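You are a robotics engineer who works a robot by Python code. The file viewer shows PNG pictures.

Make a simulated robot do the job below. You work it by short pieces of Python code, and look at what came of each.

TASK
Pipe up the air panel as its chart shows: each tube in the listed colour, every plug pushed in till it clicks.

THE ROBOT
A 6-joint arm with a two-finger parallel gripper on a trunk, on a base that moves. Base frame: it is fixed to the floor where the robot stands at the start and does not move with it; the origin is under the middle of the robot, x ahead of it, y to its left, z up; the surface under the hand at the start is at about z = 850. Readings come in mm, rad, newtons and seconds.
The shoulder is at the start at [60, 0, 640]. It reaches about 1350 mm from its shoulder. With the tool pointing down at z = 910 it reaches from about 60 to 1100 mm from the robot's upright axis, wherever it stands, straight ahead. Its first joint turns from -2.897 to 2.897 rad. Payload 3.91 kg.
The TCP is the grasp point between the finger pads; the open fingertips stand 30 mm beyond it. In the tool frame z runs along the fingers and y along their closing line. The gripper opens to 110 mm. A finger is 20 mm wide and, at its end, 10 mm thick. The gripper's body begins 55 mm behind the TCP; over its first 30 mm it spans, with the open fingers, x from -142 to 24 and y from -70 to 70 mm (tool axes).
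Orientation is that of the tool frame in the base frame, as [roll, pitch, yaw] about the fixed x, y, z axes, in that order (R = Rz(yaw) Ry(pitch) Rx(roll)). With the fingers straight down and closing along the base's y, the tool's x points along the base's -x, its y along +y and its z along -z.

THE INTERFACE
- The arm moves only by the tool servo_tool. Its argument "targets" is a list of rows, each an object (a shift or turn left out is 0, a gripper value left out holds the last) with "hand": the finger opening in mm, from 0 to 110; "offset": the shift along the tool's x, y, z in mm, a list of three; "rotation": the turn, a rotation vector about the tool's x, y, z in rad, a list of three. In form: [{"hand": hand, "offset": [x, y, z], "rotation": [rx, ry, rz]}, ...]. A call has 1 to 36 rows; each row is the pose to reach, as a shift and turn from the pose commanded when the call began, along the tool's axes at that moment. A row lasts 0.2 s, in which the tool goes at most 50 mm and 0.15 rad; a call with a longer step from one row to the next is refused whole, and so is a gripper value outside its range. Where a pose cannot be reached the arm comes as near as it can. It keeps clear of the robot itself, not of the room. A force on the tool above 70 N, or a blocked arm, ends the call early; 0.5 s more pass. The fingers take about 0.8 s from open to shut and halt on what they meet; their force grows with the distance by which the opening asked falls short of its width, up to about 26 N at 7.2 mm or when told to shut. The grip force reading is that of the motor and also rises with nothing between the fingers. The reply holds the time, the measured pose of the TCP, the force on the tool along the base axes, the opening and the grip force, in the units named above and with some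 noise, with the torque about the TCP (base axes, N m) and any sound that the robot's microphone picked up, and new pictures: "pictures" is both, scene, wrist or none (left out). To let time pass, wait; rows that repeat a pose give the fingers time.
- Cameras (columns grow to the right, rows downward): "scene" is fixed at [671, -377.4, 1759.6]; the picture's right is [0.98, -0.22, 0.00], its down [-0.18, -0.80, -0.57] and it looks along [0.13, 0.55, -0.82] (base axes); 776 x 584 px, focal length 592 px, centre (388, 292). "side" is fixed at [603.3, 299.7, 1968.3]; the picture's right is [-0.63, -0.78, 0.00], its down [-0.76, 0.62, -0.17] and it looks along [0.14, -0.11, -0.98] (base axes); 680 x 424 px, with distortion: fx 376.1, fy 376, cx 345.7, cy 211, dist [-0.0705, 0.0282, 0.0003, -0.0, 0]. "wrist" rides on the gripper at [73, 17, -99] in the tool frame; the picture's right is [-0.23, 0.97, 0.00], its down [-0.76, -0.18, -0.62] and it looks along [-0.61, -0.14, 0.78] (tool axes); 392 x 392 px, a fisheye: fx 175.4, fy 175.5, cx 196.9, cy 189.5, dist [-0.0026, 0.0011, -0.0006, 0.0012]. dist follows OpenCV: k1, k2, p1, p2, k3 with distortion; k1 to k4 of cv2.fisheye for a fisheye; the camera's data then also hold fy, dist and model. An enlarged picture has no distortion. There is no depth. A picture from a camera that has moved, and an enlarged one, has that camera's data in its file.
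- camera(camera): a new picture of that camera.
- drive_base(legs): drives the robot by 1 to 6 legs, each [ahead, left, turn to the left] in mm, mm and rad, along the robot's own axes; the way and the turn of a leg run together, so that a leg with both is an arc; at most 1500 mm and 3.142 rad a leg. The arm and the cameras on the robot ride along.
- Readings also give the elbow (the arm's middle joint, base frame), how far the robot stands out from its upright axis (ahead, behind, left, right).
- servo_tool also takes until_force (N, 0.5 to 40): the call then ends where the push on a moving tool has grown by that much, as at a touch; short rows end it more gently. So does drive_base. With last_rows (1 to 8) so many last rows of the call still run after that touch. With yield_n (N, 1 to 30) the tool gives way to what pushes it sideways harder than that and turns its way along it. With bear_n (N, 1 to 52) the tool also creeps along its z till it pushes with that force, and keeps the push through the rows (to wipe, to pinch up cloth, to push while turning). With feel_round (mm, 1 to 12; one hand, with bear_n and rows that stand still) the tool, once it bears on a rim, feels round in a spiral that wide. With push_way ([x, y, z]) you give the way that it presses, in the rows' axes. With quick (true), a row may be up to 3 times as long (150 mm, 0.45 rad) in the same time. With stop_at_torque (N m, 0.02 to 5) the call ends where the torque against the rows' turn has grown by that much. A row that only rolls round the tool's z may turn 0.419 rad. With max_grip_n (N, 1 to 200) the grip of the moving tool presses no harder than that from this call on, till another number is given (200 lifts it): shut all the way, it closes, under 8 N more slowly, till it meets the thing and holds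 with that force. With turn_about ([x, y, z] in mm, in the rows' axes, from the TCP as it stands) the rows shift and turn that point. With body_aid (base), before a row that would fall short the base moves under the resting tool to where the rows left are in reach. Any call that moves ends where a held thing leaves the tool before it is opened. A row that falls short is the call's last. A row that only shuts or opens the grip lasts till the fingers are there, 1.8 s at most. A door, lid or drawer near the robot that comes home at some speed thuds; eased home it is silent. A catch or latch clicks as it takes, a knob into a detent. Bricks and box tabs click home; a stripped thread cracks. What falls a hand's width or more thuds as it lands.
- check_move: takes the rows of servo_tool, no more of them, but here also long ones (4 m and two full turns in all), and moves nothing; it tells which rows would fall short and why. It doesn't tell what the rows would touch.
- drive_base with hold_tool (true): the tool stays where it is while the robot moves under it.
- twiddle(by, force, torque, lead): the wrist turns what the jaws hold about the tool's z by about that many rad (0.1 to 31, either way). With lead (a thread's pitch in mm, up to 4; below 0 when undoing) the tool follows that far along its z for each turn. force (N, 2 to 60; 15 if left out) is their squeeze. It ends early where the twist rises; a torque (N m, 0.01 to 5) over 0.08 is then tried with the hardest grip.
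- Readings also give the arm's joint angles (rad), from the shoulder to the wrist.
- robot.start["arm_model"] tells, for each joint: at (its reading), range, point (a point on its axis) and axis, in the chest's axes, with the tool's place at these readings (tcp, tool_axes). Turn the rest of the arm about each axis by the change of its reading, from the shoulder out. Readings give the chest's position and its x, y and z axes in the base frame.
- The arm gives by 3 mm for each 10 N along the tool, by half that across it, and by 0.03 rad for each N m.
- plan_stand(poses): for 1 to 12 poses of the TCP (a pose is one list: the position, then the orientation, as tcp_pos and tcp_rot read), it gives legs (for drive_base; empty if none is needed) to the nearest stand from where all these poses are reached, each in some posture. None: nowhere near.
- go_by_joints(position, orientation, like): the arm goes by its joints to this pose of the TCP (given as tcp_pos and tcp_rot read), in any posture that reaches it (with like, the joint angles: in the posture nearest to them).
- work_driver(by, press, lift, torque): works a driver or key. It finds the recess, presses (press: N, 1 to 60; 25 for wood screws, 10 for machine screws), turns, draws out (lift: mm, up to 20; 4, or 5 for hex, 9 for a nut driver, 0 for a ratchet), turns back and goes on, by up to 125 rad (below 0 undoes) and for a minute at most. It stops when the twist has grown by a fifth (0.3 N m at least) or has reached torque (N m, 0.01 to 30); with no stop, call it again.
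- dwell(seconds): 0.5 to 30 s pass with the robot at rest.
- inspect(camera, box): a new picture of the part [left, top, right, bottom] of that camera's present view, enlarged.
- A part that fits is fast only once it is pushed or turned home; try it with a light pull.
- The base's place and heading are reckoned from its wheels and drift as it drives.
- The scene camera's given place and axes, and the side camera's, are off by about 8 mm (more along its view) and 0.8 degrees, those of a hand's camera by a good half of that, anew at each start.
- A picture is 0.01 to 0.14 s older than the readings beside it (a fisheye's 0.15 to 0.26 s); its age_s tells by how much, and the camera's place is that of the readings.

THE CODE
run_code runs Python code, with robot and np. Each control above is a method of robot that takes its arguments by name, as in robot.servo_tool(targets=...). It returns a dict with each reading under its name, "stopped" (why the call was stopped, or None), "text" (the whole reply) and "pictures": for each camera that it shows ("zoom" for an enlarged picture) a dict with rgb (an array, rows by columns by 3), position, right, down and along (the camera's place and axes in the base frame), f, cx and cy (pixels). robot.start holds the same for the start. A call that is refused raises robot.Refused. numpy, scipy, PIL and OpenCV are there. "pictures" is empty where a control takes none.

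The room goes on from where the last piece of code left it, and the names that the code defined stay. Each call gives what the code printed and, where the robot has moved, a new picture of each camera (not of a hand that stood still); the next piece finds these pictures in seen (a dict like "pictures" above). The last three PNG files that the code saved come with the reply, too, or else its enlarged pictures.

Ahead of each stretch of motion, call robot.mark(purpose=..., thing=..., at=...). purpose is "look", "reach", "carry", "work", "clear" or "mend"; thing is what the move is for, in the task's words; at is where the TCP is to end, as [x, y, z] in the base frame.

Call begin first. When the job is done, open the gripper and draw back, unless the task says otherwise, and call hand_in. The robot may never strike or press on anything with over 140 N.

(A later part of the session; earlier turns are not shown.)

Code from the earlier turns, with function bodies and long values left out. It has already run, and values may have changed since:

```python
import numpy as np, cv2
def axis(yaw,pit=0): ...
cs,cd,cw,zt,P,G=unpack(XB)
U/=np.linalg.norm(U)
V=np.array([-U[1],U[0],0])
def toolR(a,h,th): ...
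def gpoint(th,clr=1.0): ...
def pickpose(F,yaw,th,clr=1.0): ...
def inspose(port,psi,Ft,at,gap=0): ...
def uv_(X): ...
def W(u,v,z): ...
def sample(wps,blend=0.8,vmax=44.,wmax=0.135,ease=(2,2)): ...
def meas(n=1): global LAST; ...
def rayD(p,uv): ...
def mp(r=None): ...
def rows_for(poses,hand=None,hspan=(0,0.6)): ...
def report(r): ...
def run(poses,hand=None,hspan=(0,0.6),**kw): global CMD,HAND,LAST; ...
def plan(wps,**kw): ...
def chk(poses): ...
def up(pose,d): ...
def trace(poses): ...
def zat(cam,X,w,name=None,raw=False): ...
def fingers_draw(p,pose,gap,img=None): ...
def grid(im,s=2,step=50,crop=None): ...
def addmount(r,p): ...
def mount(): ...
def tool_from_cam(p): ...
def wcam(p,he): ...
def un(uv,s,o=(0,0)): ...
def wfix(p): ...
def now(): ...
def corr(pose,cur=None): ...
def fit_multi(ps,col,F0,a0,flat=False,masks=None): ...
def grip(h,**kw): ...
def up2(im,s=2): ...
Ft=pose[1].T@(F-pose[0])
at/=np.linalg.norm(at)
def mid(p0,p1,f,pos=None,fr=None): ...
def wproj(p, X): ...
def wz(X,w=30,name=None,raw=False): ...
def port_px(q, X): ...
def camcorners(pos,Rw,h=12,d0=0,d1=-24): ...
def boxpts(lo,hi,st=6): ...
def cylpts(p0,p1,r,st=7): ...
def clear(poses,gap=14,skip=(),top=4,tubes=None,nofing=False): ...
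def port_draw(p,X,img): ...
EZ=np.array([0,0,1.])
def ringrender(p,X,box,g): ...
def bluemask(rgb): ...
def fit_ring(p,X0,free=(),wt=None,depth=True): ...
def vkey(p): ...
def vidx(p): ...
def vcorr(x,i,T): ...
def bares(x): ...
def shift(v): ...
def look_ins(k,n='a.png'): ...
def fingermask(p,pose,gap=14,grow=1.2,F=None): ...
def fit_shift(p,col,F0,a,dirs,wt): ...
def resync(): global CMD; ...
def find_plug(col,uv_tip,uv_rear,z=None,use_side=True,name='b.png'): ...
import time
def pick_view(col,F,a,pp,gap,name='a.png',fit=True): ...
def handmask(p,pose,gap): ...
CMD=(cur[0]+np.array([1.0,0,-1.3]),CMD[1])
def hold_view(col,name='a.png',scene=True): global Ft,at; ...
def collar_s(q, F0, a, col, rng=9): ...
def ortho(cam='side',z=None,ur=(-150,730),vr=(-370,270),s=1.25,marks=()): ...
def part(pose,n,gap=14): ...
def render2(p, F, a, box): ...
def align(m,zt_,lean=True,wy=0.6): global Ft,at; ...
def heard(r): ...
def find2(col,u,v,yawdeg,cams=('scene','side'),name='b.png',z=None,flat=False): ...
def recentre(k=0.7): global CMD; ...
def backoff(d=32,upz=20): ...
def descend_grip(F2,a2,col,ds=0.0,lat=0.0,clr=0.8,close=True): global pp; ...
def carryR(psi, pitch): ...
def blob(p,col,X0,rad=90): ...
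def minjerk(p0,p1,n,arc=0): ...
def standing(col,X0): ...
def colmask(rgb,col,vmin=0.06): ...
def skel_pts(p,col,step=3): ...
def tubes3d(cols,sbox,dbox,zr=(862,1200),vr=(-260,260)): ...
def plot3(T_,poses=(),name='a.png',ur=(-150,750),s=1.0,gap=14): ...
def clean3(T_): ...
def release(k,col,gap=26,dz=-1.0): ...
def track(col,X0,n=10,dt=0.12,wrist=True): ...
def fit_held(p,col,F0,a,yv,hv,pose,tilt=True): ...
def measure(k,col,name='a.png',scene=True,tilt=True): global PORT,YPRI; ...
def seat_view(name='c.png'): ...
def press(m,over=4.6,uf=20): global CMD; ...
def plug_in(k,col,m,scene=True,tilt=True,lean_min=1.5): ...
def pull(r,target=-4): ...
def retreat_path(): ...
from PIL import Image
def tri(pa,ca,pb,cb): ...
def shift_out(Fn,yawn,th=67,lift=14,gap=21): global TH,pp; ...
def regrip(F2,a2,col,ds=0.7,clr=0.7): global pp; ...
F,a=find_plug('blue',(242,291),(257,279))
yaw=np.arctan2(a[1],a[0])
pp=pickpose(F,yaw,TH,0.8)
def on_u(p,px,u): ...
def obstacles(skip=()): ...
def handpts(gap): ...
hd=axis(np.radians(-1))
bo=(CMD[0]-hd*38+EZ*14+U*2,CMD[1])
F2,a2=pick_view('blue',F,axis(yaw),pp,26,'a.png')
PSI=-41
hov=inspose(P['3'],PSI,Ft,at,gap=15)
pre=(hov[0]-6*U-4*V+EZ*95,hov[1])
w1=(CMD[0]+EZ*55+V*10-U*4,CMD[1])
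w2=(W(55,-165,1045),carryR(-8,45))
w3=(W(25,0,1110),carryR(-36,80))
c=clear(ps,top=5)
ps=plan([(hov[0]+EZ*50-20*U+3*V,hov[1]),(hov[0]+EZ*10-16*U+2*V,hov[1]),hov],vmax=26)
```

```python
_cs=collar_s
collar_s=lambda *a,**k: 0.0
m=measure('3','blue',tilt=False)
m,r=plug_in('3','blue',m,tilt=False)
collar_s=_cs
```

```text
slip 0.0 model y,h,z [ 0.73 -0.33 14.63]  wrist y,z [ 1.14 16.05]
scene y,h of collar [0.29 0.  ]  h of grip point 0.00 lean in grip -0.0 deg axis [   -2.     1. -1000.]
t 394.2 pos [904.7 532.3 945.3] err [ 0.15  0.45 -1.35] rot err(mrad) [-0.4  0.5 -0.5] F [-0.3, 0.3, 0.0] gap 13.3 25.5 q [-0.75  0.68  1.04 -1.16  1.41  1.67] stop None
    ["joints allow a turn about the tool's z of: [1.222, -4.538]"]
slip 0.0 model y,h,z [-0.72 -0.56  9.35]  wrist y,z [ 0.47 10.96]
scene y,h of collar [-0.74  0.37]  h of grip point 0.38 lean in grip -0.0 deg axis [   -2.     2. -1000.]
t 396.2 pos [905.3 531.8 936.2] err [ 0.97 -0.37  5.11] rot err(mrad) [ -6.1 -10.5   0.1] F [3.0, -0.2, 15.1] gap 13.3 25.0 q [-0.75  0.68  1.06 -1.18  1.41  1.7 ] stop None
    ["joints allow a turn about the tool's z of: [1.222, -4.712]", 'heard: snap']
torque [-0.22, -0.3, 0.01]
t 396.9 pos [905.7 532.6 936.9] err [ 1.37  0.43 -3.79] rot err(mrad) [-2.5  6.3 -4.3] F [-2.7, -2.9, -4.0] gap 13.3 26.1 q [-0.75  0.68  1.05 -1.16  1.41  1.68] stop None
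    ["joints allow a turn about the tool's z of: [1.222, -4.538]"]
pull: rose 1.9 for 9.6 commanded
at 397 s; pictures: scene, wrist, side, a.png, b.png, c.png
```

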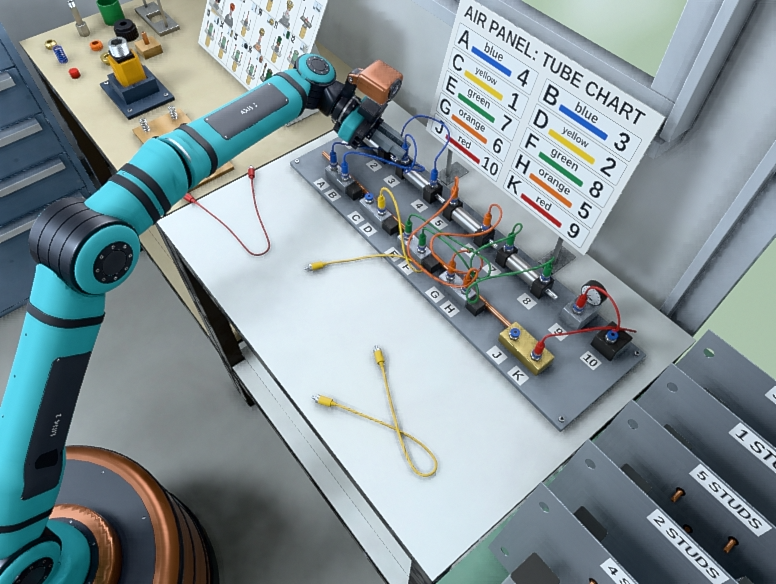

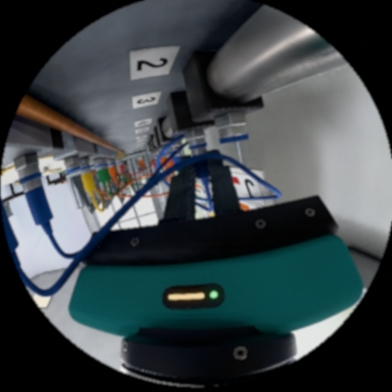

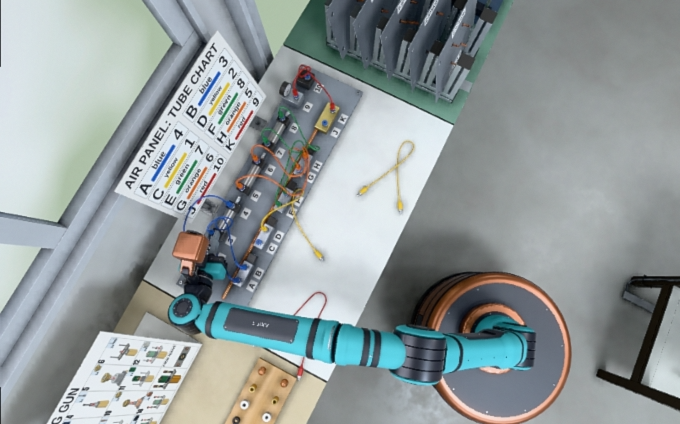

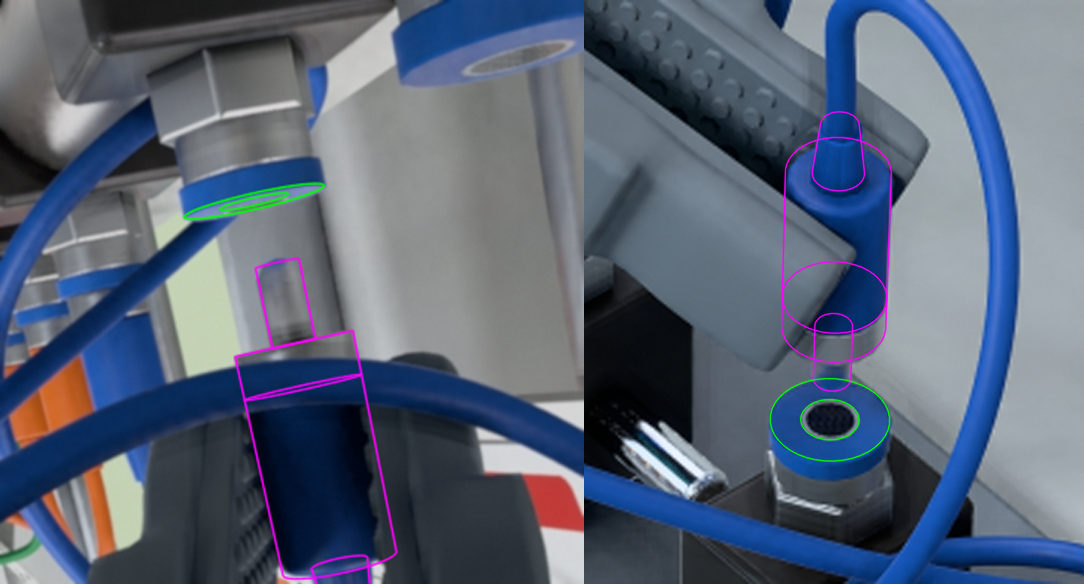

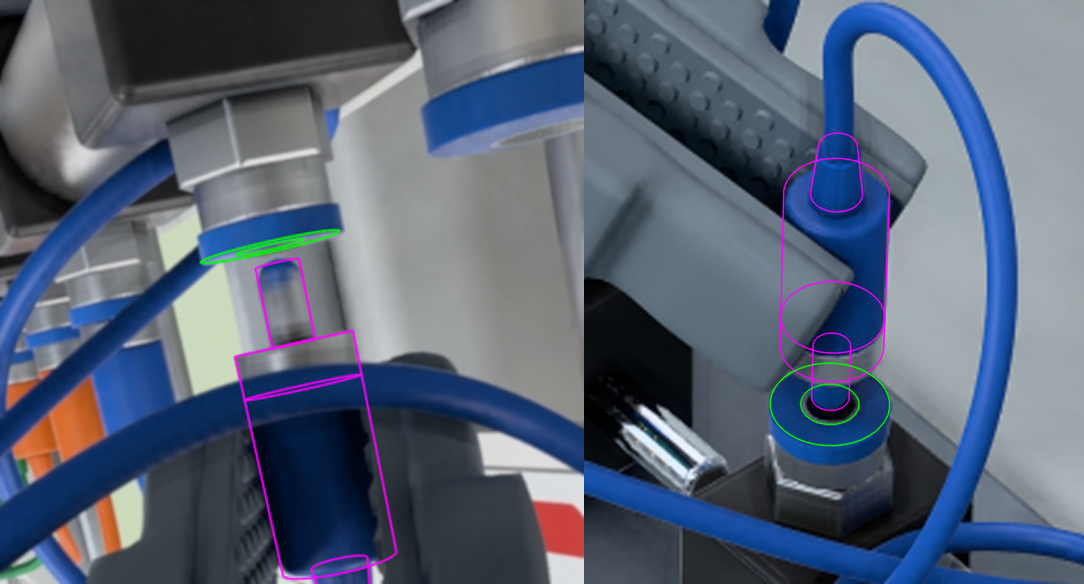

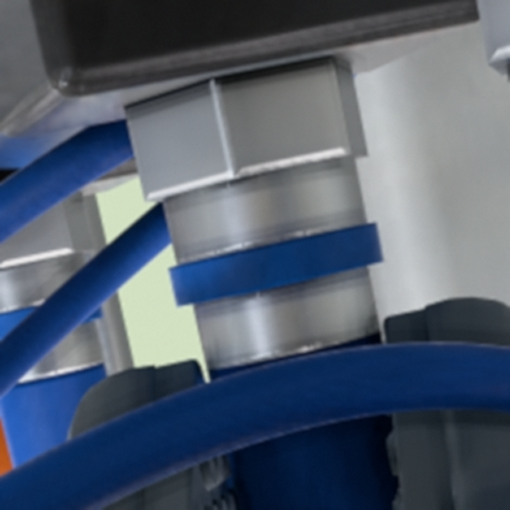

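```python
F,a=find_plug('yellow',(307,268),(325,264)); F[2]=zt+7
yaw=np.arctan2(a[1],a[0])
for th in (66,69,72):
    Ft_,at_=gpoint(th,0.7)
    print('TH',th,'port2',clear([inspose(P['2'],-33,Ft_,at_,gap=-1)],skip=('2',),top=2,nofing=True))
    for dy in (-10,-5,0,5):
        print('   ',dy,clear([pickpose(F,yaw+np.radians(dy),th,0.8)],gap=25,top=3,nofing=True))
Image.fromarray(up2(zat('side',W(220,-70,880),100)['rgb'],1.3)).save('c.png')
Image.fromarray(up2(zat('scene',W(230,-70,880),100)['rgb'],1.3)).save('a.png')
```

```text
F [684.5  323.97 856.81] uv [ 161.27 -177.44  856.81] yaw -178.4 pitch -1.4
TH 66 port2 [('body', 'portA', 17.1, 0), ('body', 'port1', 23.2, 0)]
    -10 [('orange', 'portE', -7.4, 0), ('orange', 'blkE', -2.3, 0), ('orange', 'portF', -0.8, 0)]
    -5 [('orange', 'portE', -7.0, 0), ('orange', 'blkE', -4.9, 0), ('orange', 'portF', -0.8, 0)]
    0 [('orange', 'portE', -6.6, 0), ('orange', 'blkE', -3.5, 0), ('orange', 'blkD', -3.2, 0)]
    5 [('orange', 'blkD', -11.2, 0), ('orange', 'portE', -6.9, 0), ('orange', 'blkE', -3.2, 0)]
TH 69 port2 [('body', 'portA', 17.0, 0), ('body', 'port1', 18.8, 0)]
    -10 [('orange', 'portE', -7.3, 0), ('orange', 'blkE', 0.7, 0), ('orange', 'portF', 5.3, 0)]
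    -5 [('orange', 'portE', -6.8, 0), ('orange', 'blkE', -2.1, 0), ('orange', 'portF', 4.6, 0)]
    0 [('orange', 'portE', -6.4, 0), ('orange', 'blkD', -2.4, 0), ('orange', 'blkE', -0.2, 0)]
    5 [('orange', 'blkD', -7.3, 0), ('orange', 'portE', -6.5, 0), ('orange', 'blkE', -1.3, 0)]
TH 72 port2 [('body', 'port1', 14.3, 0), ('cam', 'panel', 15.1, 0)]
    -10 [('orange', 'portE', -3.7, 0), ('orange', 'blkE', 3.5, 0), ('orange', 'portF', 12.5, 0)]
    -5 [('orange', 'portE', -2.6, 0), ('orange', 'blkE', 1.0, 0), ('orange', 'blkD', 10.5, 0)]
    0 [('orange', 'portE', -3.2, 0), ('orange', 'blkD', 0.6, 0), ('orange', 'blkE', 2.1, 0)]
    5 [('orange', 'portE', -3.6, 0), ('orange', 'blkD', 0.6, 0), ('orange', 'blkE', 1.7, 0)]
at 397 s; pictures: b.png, c.png, a.png
```

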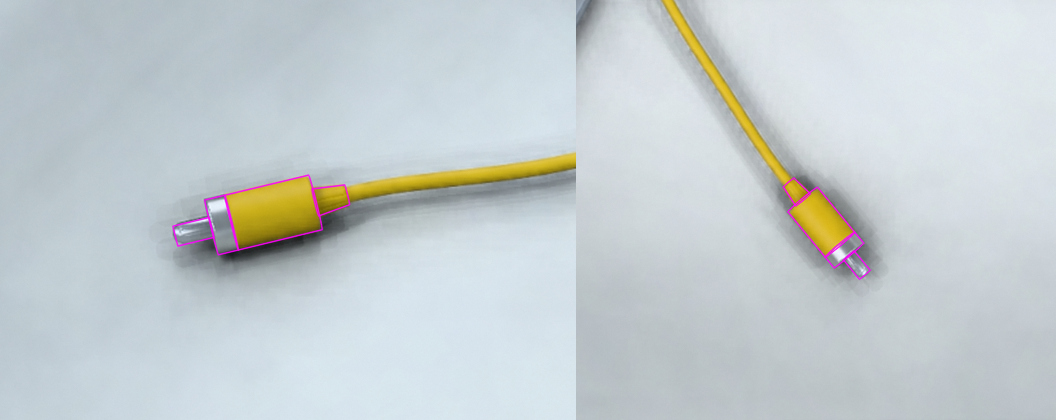

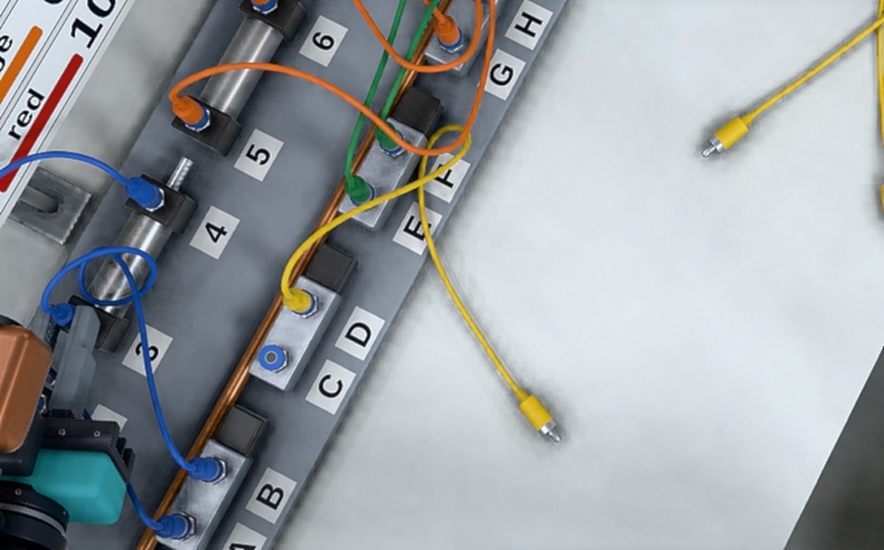

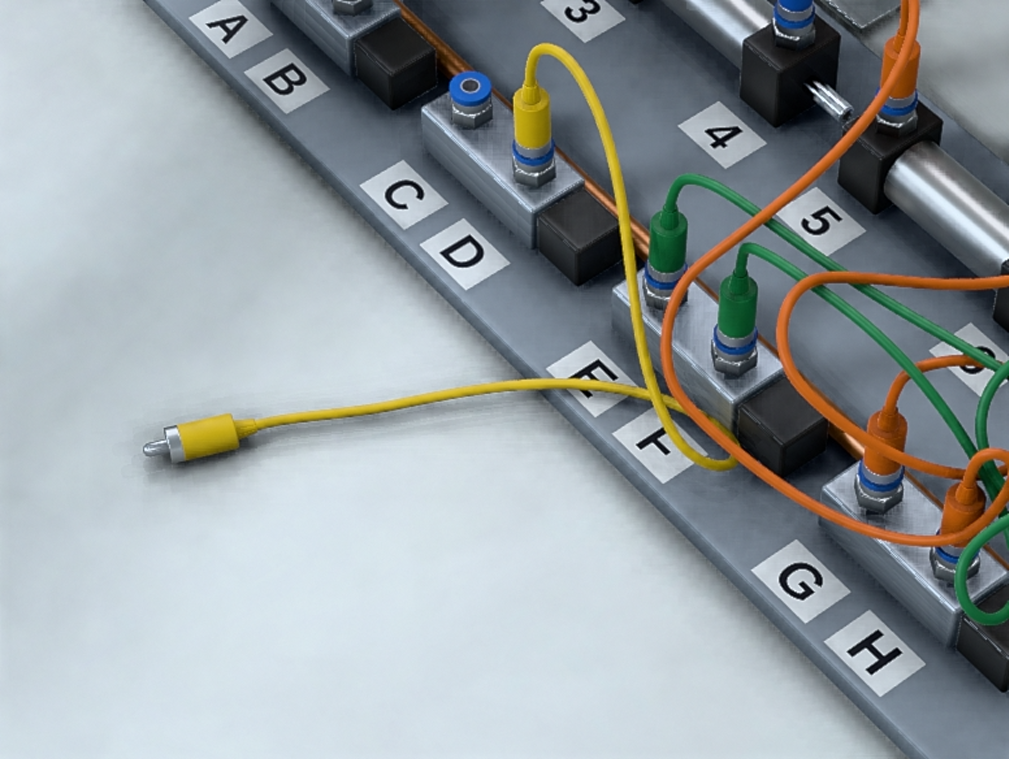

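```python
TH=68
DY=np.radians(-19)
def offpose(F,yaw,dy,th,clr=0.8,fw=1.0):
    c=F-axis(yaw)*13; return pickpose(c+axis(yaw+dy)*(13+fw),yaw+dy,th,clr)
pp=offpose(F,yaw,DY,TH); print(clear([pp],gap=30,top=5))
release('3','blue',gap=24)
zt_=CMD[1][:,2]
b1=(CMD[0]-zt_*26+EZ*12,CMD[1]); b2=(CMD[0]-zt_*36+EZ*125,CMD[1])
w2=(W(70,-80,1085),mid(CMD,pp,0.45)[1])
w3=(pp[0]-V*50-U*12+EZ*62,pp[1])
ps=plan([b1,b2,w2,w3,(pp[0]-V*14-U*4+EZ*22,pp[1]),up(pp,18)]); Q=trace(ps)
c=clear(ps,gap=28,skip=('3',),top=6); print(c); assert min(x[2] for x in c)>8
robot.mark(purpose='reach',thing='other plug of the yellow tube from D',at=[float(v) for v in pp[0]])
r=run(ps,hand=31,hspan=(0.3,0.7))
F2,a2=pick_view('yellow',F,axis(yaw),pp,31,'a.png')
Image.fromarray(zat('scene',W(260,-60,910),90)['rgb']).save('b.png')
```

```text
[('fing', 'table', 0.8, 0), ('orange', 'portF', 3.1, 0), ('orange', 'blkE', 10.4, 0), ('orange', 'blkF', 11.2, 0), ('orange', 'portE', 14.4, 0)]
t 398.1 pos [904.8 532.7 940. ] err [0.47 0.53 0.31] rot err(mrad) [-4.8  1.7 -3.6] F [-0.2, -0.2, 0.4] gap 23.8 0.1 q [-0.75  0.68  1.05 -1.17  1.42  1.68] stop None
    ["joints allow a turn about the tool's z of: [1.222, -4.538]"]
n 19 qmin [-0.78  0.24  0.83 -1.16  1.42  0.67] qmax [-0.39  0.69  1.53  0.25  1.63  1.67] max step [0.05 0.07 0.09 0.13 0.04 0.08]
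[('orange', 'portF', 9.4, 18), ('orange', 'portE', 14.4, 18), ('orange', 'blkE', 15.7, 18), ('orange', 'blkF', 17.7, 18), ('fing', 'table', 18.8, 18), ('body', 'portA', 21.9, 0)]
t 402.4 pos [706.4 320.5 899.4] err [-0.45 -0.88 -1.15] rot err(mrad) [-3.8 -0.9  4. ] F [-0.2, -0.5, -0.5] gap 30.8 0.1 q [-0.39  0.33  1.5   0.24  1.61  0.67] stop None
    ["joints allow a turn about the tool's z of: [2.269, -3.665]"]
wrist sees plug at [0.8  0.04 0.  ] yaw 0.4
at 402 s; pictures: scene, wrist, side, a.png, b.png
```

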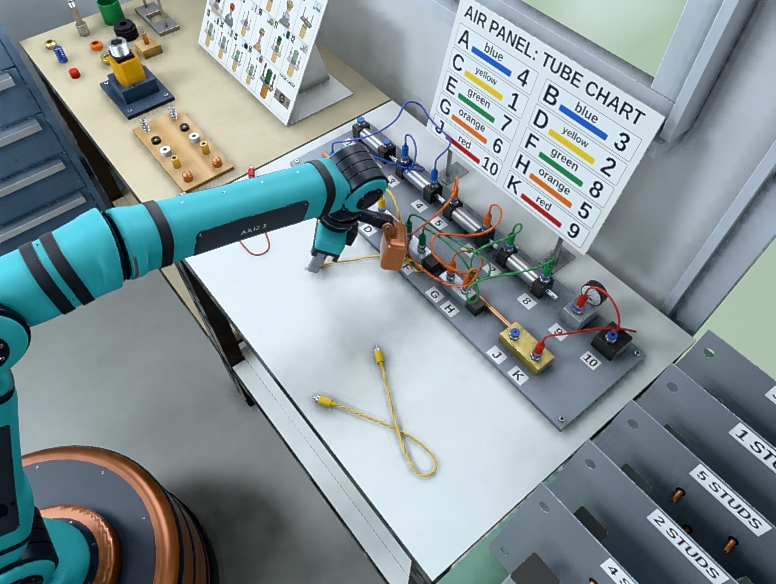

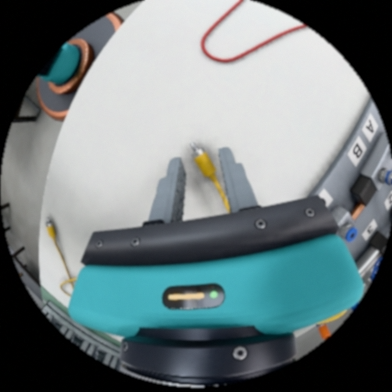

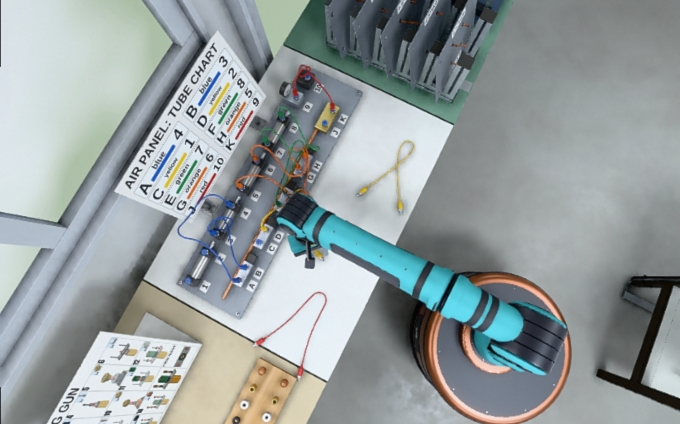

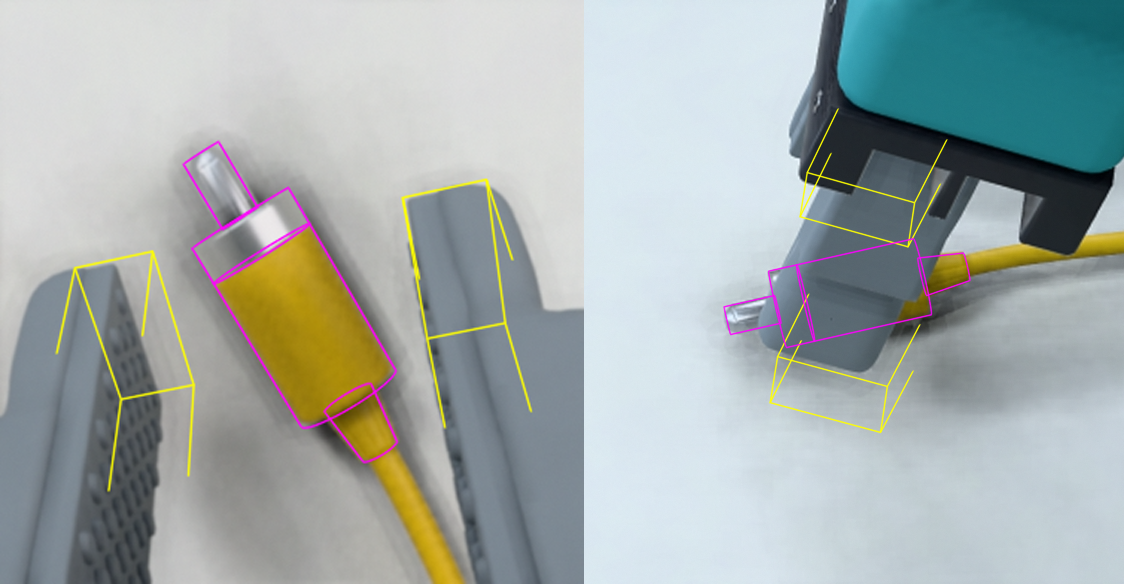

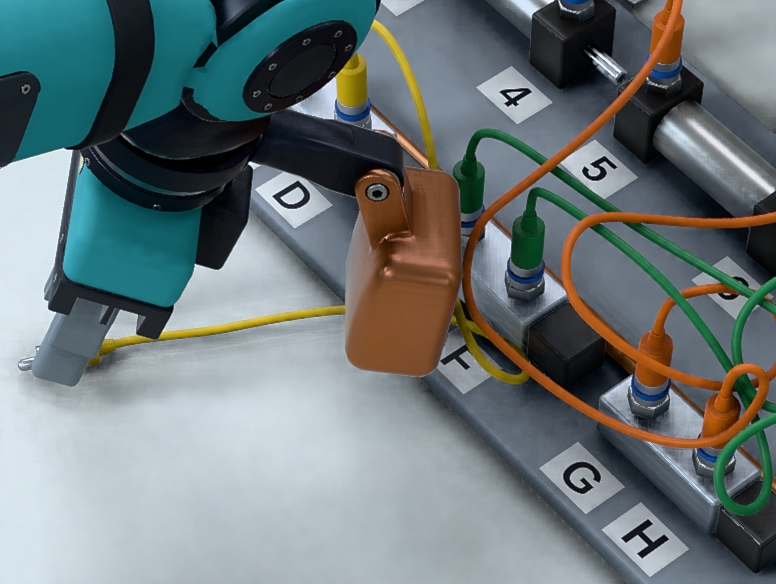

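```python
ya=np.arctan2(a2[1],a2[0])+DY; Fc=F2-a2*12
r=descend_grip(Fc+axis(ya)*12,axis(ya),'yellow',ds=-0.3,clr=0.7)
```

```text
t 403.7 pos [708.9 322.  883.1] err [ 0.1   0.93 -0.5 ] rot err(mrad) [-3.8 -0.9 -2.6] F [0.1, -0.2, 0.2] gap 30.8 0.1 q [-0.39  0.33  1.52  0.24  1.59  0.66] stop None
    ["joints allow a turn about the tool's z of: [2.269, -3.665]"]
t 404.2 pos [709.  321.9 882.5] err [ 0.2   0.83 -1.1 ] rot err(mrad) [-5.5 -0.4 -2.9] F [-1.4, 0.6, 2.7] gap 12.7 25.8 q [-0.39  0.34  1.52  0.24  1.59  0.66] stop None
    ['mean force: [-0.18, 0.27, 0.8]', "joints allow a turn about the tool's z of: [2.269, -3.665]"]
s 1.999999999999961 Ft [14.09  0.   34.02] nominal [12.5   0.   32.62] theta 68.11501633049116
at 404 s; pictures: scene, wrist, side, a.png
```

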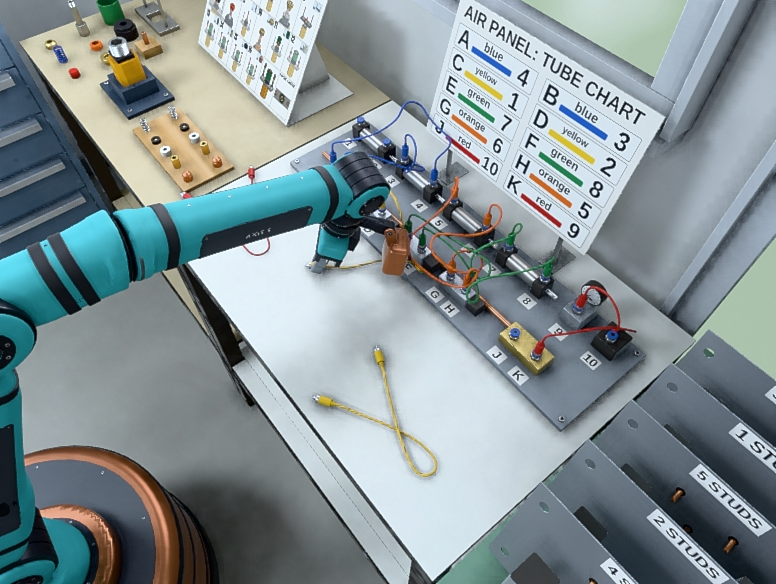

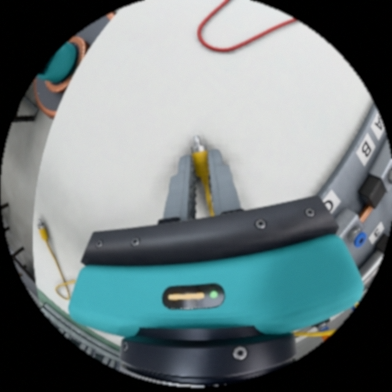

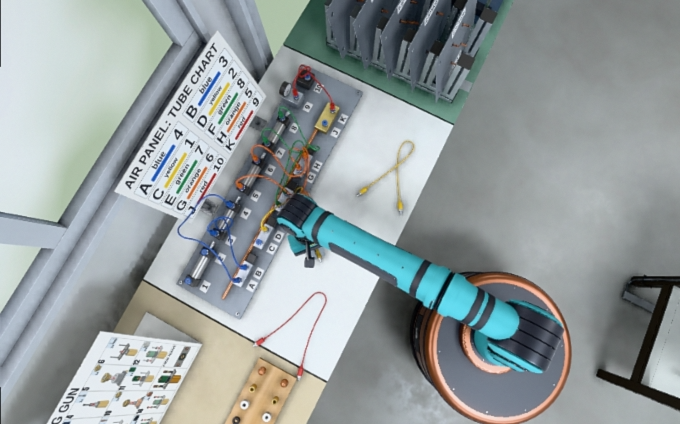

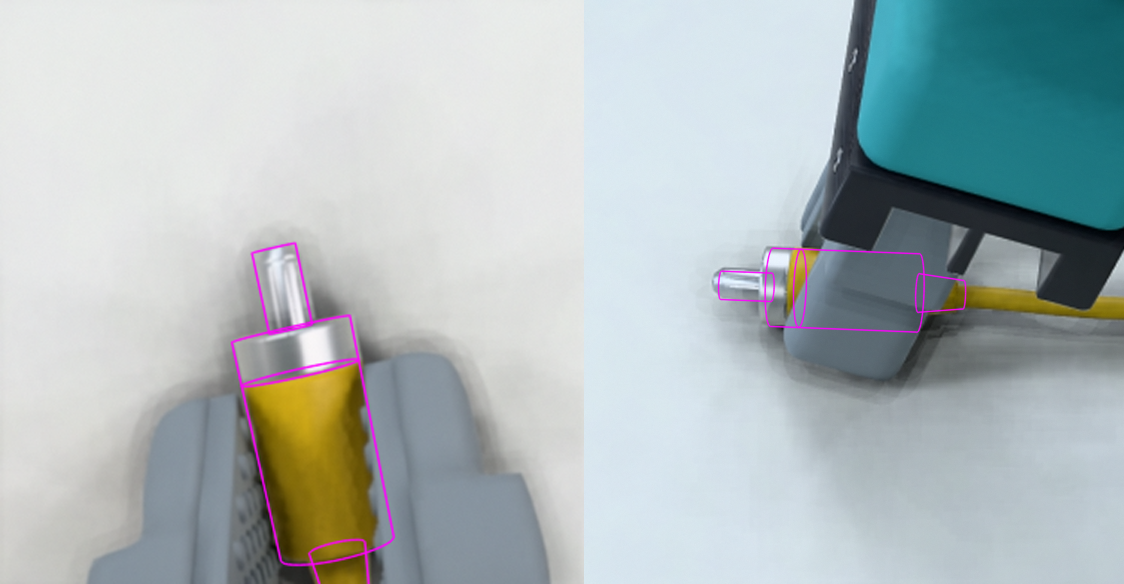

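```python
Tb,ps_,pd_=tubes3d(['blue'],[320,85,460,190],[165,190,265,290],zr=(915,1100),vr=(-20,260))
hov=inspose(P['2'],-33,Ft,at,gap=15)
plot3(Tb,[hov],ur=(-250,300),s=1.5)
Image.fromarray(ps_['rgb']).save('b.png'); Image.fromarray(pd_['rgb']).save('c.png')
```

```text
at 404 s; pictures: a.png, b.png, c.png
```

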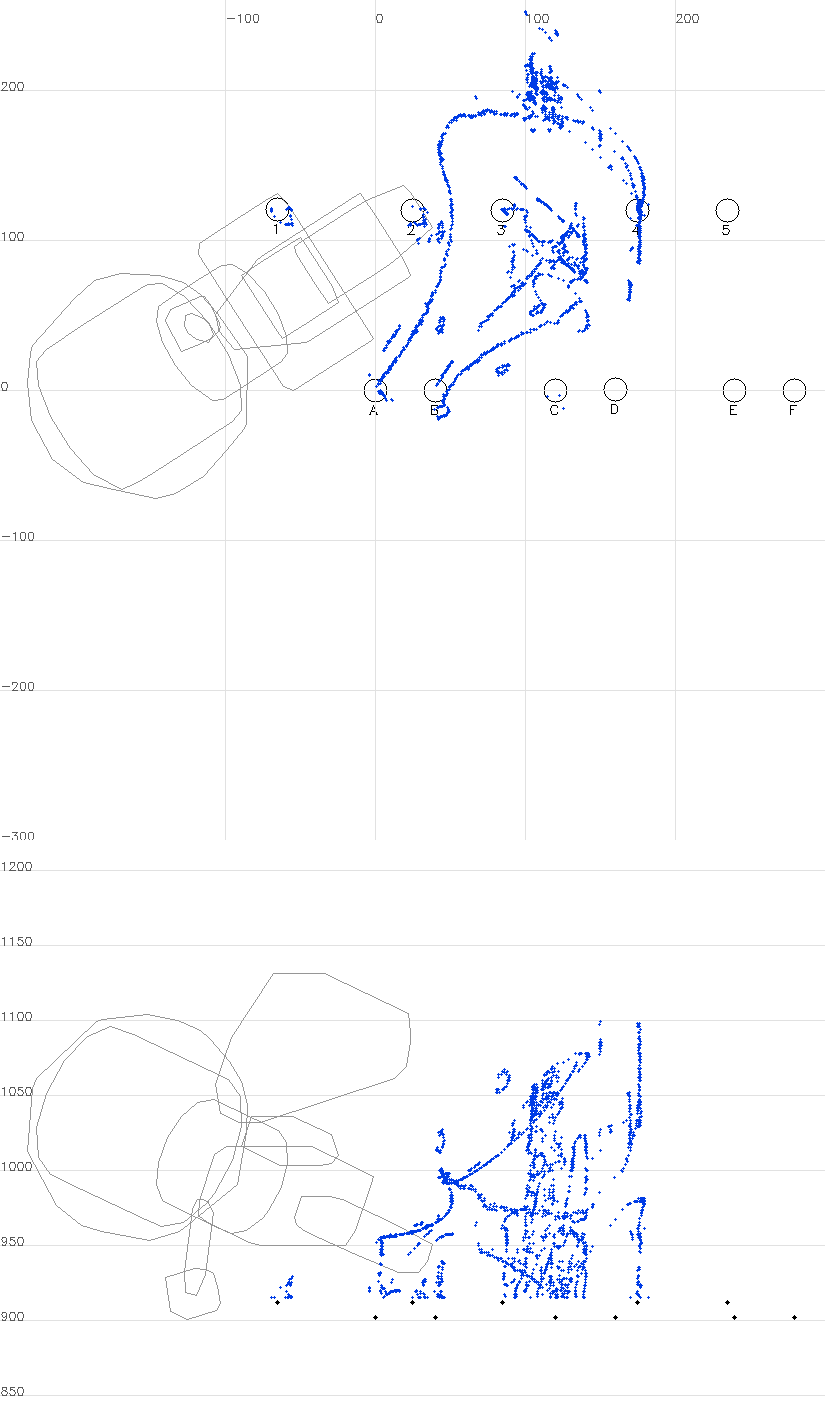

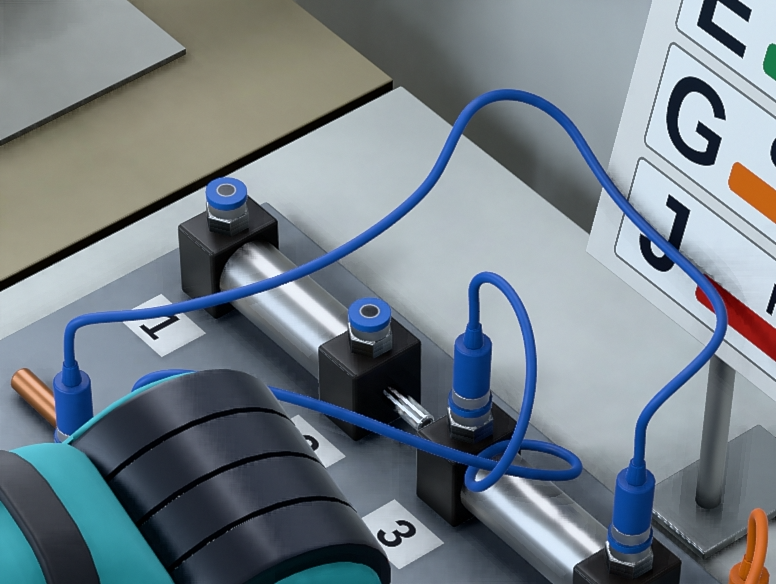

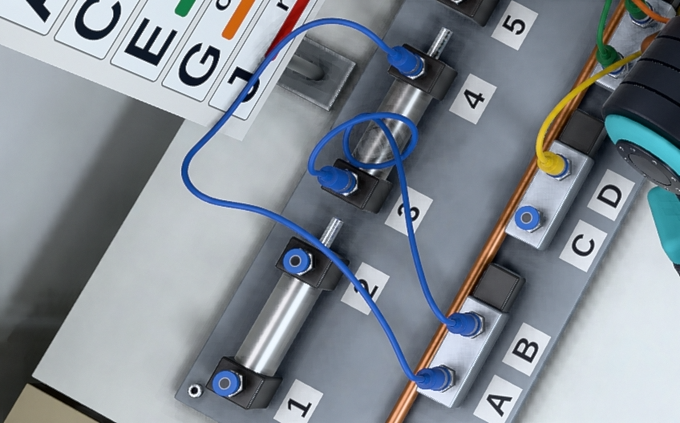

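```python
PSI=-33
hov=inspose(P['2'],PSI,Ft,at,gap=15)
pre=(hov[0]-8*U-3*V+EZ*62,hov[1])
w1=(CMD[0]+EZ*34-V*24-U*6,carryR(-18,4))
w2=(W(150,-140,1040),carryR(-22,42))
w3=(W(125,5,1115),carryR(-30,76))
w4=(W(25,85,1090),carryR(PSI,88))
ps=plan([w1,w2,w3,w4,pre]); Q=trace(ps); c=clear(ps,top=6); print(c); assert min(x[2] for x in c)>6
print([int(np.linalg.norm(p+R@(Ft-at*26)-P['D']-[0,0,30])) for p,R in ps])
robot.mark(purpose='carry',thing='yellow tube plug to port 2',at=[float(v) for v in hov[0]])
r=run(ps); time.sleep(0.3)
Image.fromarray(zat('scene',W(110,30,950),150)['rgb']).save('b.png')
Image.fromarray(zat('side',W(110,30,950),150)['rgb']).save('c.png')
```

```text
n 18 qmin [-0.82  0.18  0.92 -1.19  1.29  0.67] qmax [-0.4   0.67  1.53  0.23  1.58  1.56] max step [0.04 0.07 0.08 0.13 0.05 0.07]
[('fing', 'table', 13.0, 0), ('orange', 'portF', 14.1, 0), ('orange', 'portE', 17.6, 0), ('orange', 'blkE', 20.3, 0), ('orange', 'blkF', 22.2, 0), ('orange', 'panel', 31.3, 0)]
[175, 178, 169, 159, 152, 150, 152, 145, 141, 146, 160, 176, 183, 197, 211, 206, 202, 202]
t 408.5 pos [ 871.4  590.9 1014.8] err [-0.01  0.02  0.5 ] rot err(mrad) [1.5 4.8 1. ] F [-0.5, -0.1, -0.7] gap 12.5 26.5 q [-0.82  0.65  0.97 -1.19  1.38  1.56] stop None
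    ["joints allow a turn about the tool's z of: [1.396, -4.538]"]
at 408 s; pictures: scene, wrist, side, b.png, c.png
```

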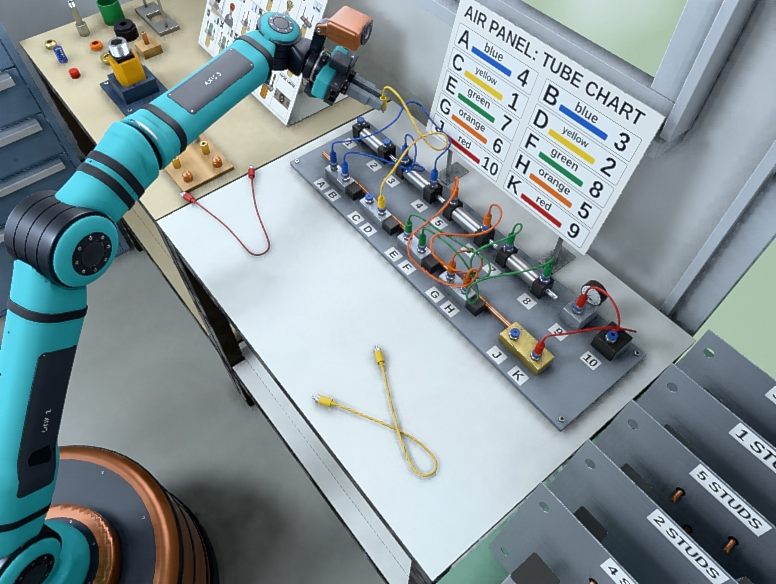

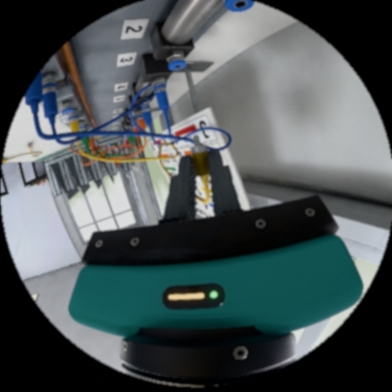

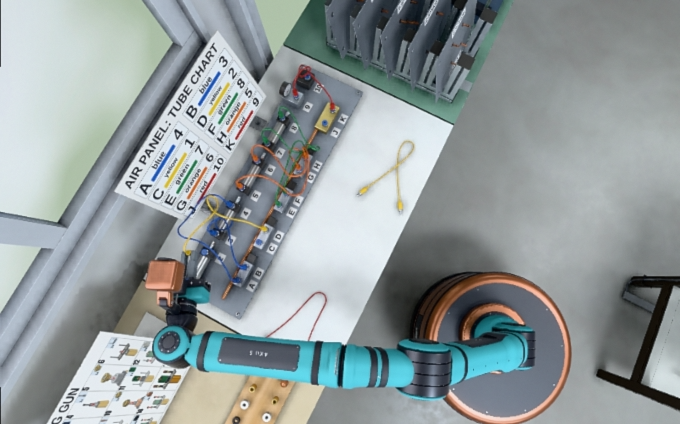

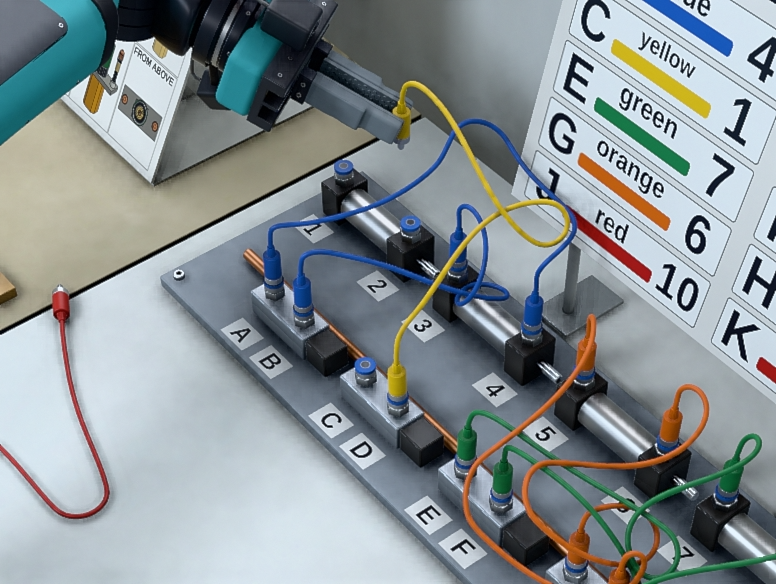

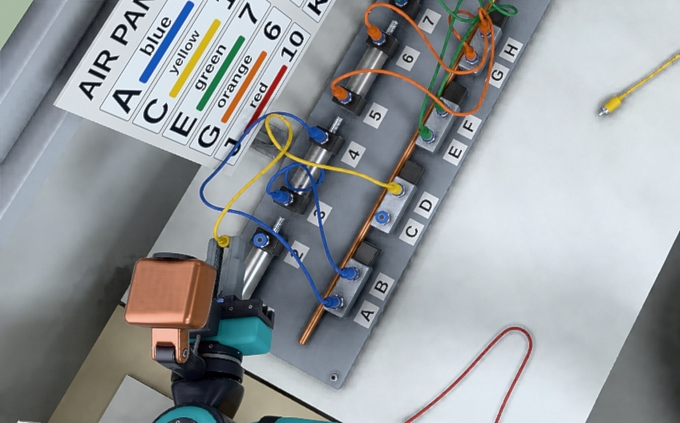

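```python
recentre()
ps=plan([(hov[0]+EZ*20-4*U,hov[1]),hov]); print(clear(ps,skip=('2',)))
r=run(ps); time.sleep(0.3)
m=measure('2','yellow')
```

```text
[('body', 'portA', 20.9, 3), ('fing', 'blk2', 34.3, 3), ('ball', 'sign', 36.9, 3), ('fing', 'port3', 37.6, 3)]
t 409.8 pos [877.3 584.9 951.7] err [-0.14  0.08 -0.6 ] rot err(mrad) [1.2 5.  0.1] F [0.0, -0.1, 0.1] gap 12.5 26.3 q [-0.81  0.66  1.08 -1.21  1.33  1.66] stop None
    ["joints allow a turn about the tool's z of: [1.222, -4.538]"]
slip -0.2 model y,h,z [ 0.16  0.5  14.7 ]  wrist y,z [ 0.46 16.3 ]
scene y,h of collar [-0.79  0.97]  h of grip point 1.34 lean in grip -1.3 deg axis [  -22.    12. -1000.]
at 410 s; pictures: scene, wrist, side, a.png
```

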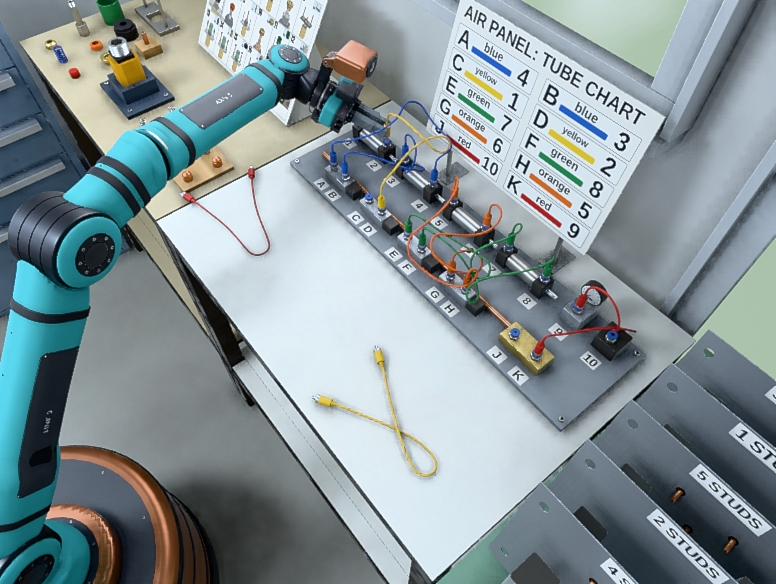

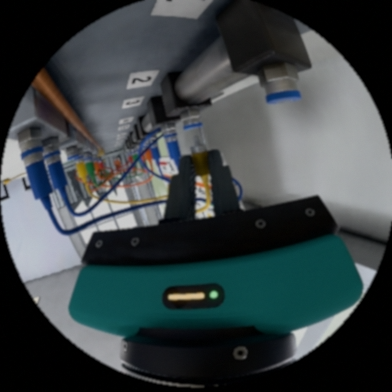

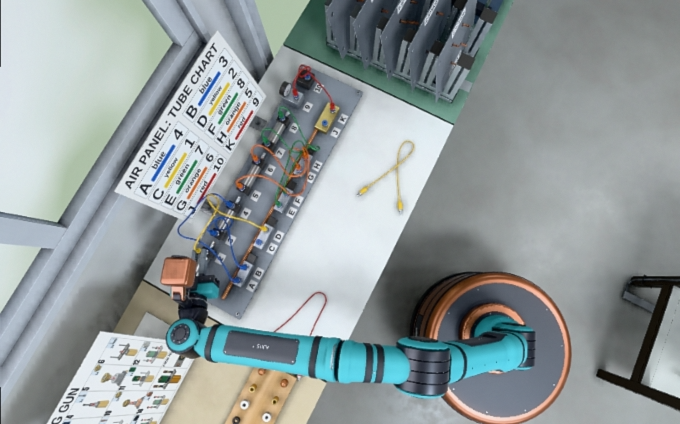

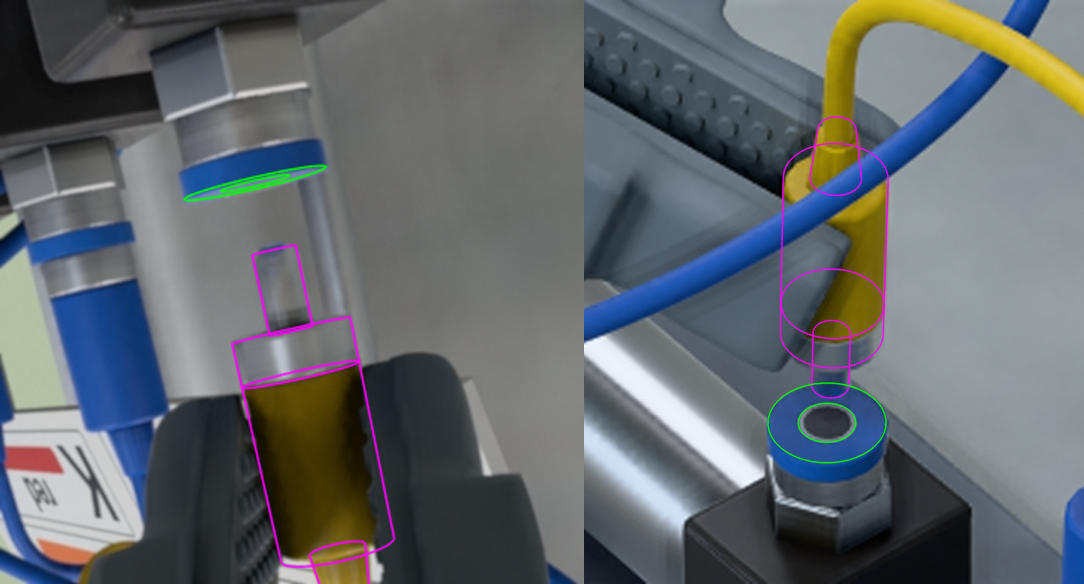

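```python
m,r=plug_in('2','yellow',m)
```

```text
t 410.5 pos [876.3 584.8 944.8] err [-0.24 -0.77 -2.2 ] rot err(mrad) [2.9 2.7 3.8] F [1.5, -1.1, 0.4] gap 12.5 25.9 q [-0.81  0.66  1.09 -1.22  1.33  1.68] stop None
    ["joints allow a turn about the tool's z of: [1.222, -4.538]"]
slip 0.0 model y,h,z [-1.29 -0.98  9.85]  wrist y,z [ 0.32 10.28]
scene y,h of collar [-0.58  0.47]  h of grip point 0.47 lean in grip -0.0 deg axis [    0.     4. -1000.]
t 412.5 pos [876.7 585.5 936.5] err [ 0.49 -0.43  4.38] rot err(mrad) [ -4.4 -10.5   4.6] F [2.7, -0.6, 12.7] gap 12.5 25.9 q [-0.81  0.66  1.11 -1.24  1.32  1.7 ] stop None
    ["joints allow a turn about the tool's z of: [1.222, -4.712]", 'heard: snap']
torque [-0.22, -0.36, 0.02]
t 413.2 pos [877.2 585.5 937. ] err [ 0.99 -0.43 -4.2 ] rot err(mrad) [-3.9  4.7 -1.1] F [0.0, -2.7, -5.1] gap 12.5 26.7 q [-0.81  0.66  1.1  -1.22  1.33  1.68] stop None
    ["joints allow a turn about the tool's z of: [1.222, -4.538]"]
pull: rose 0.9 for 9.1 commanded
at 413 s; pictures: scene, wrist, side, b.png, c.png
```

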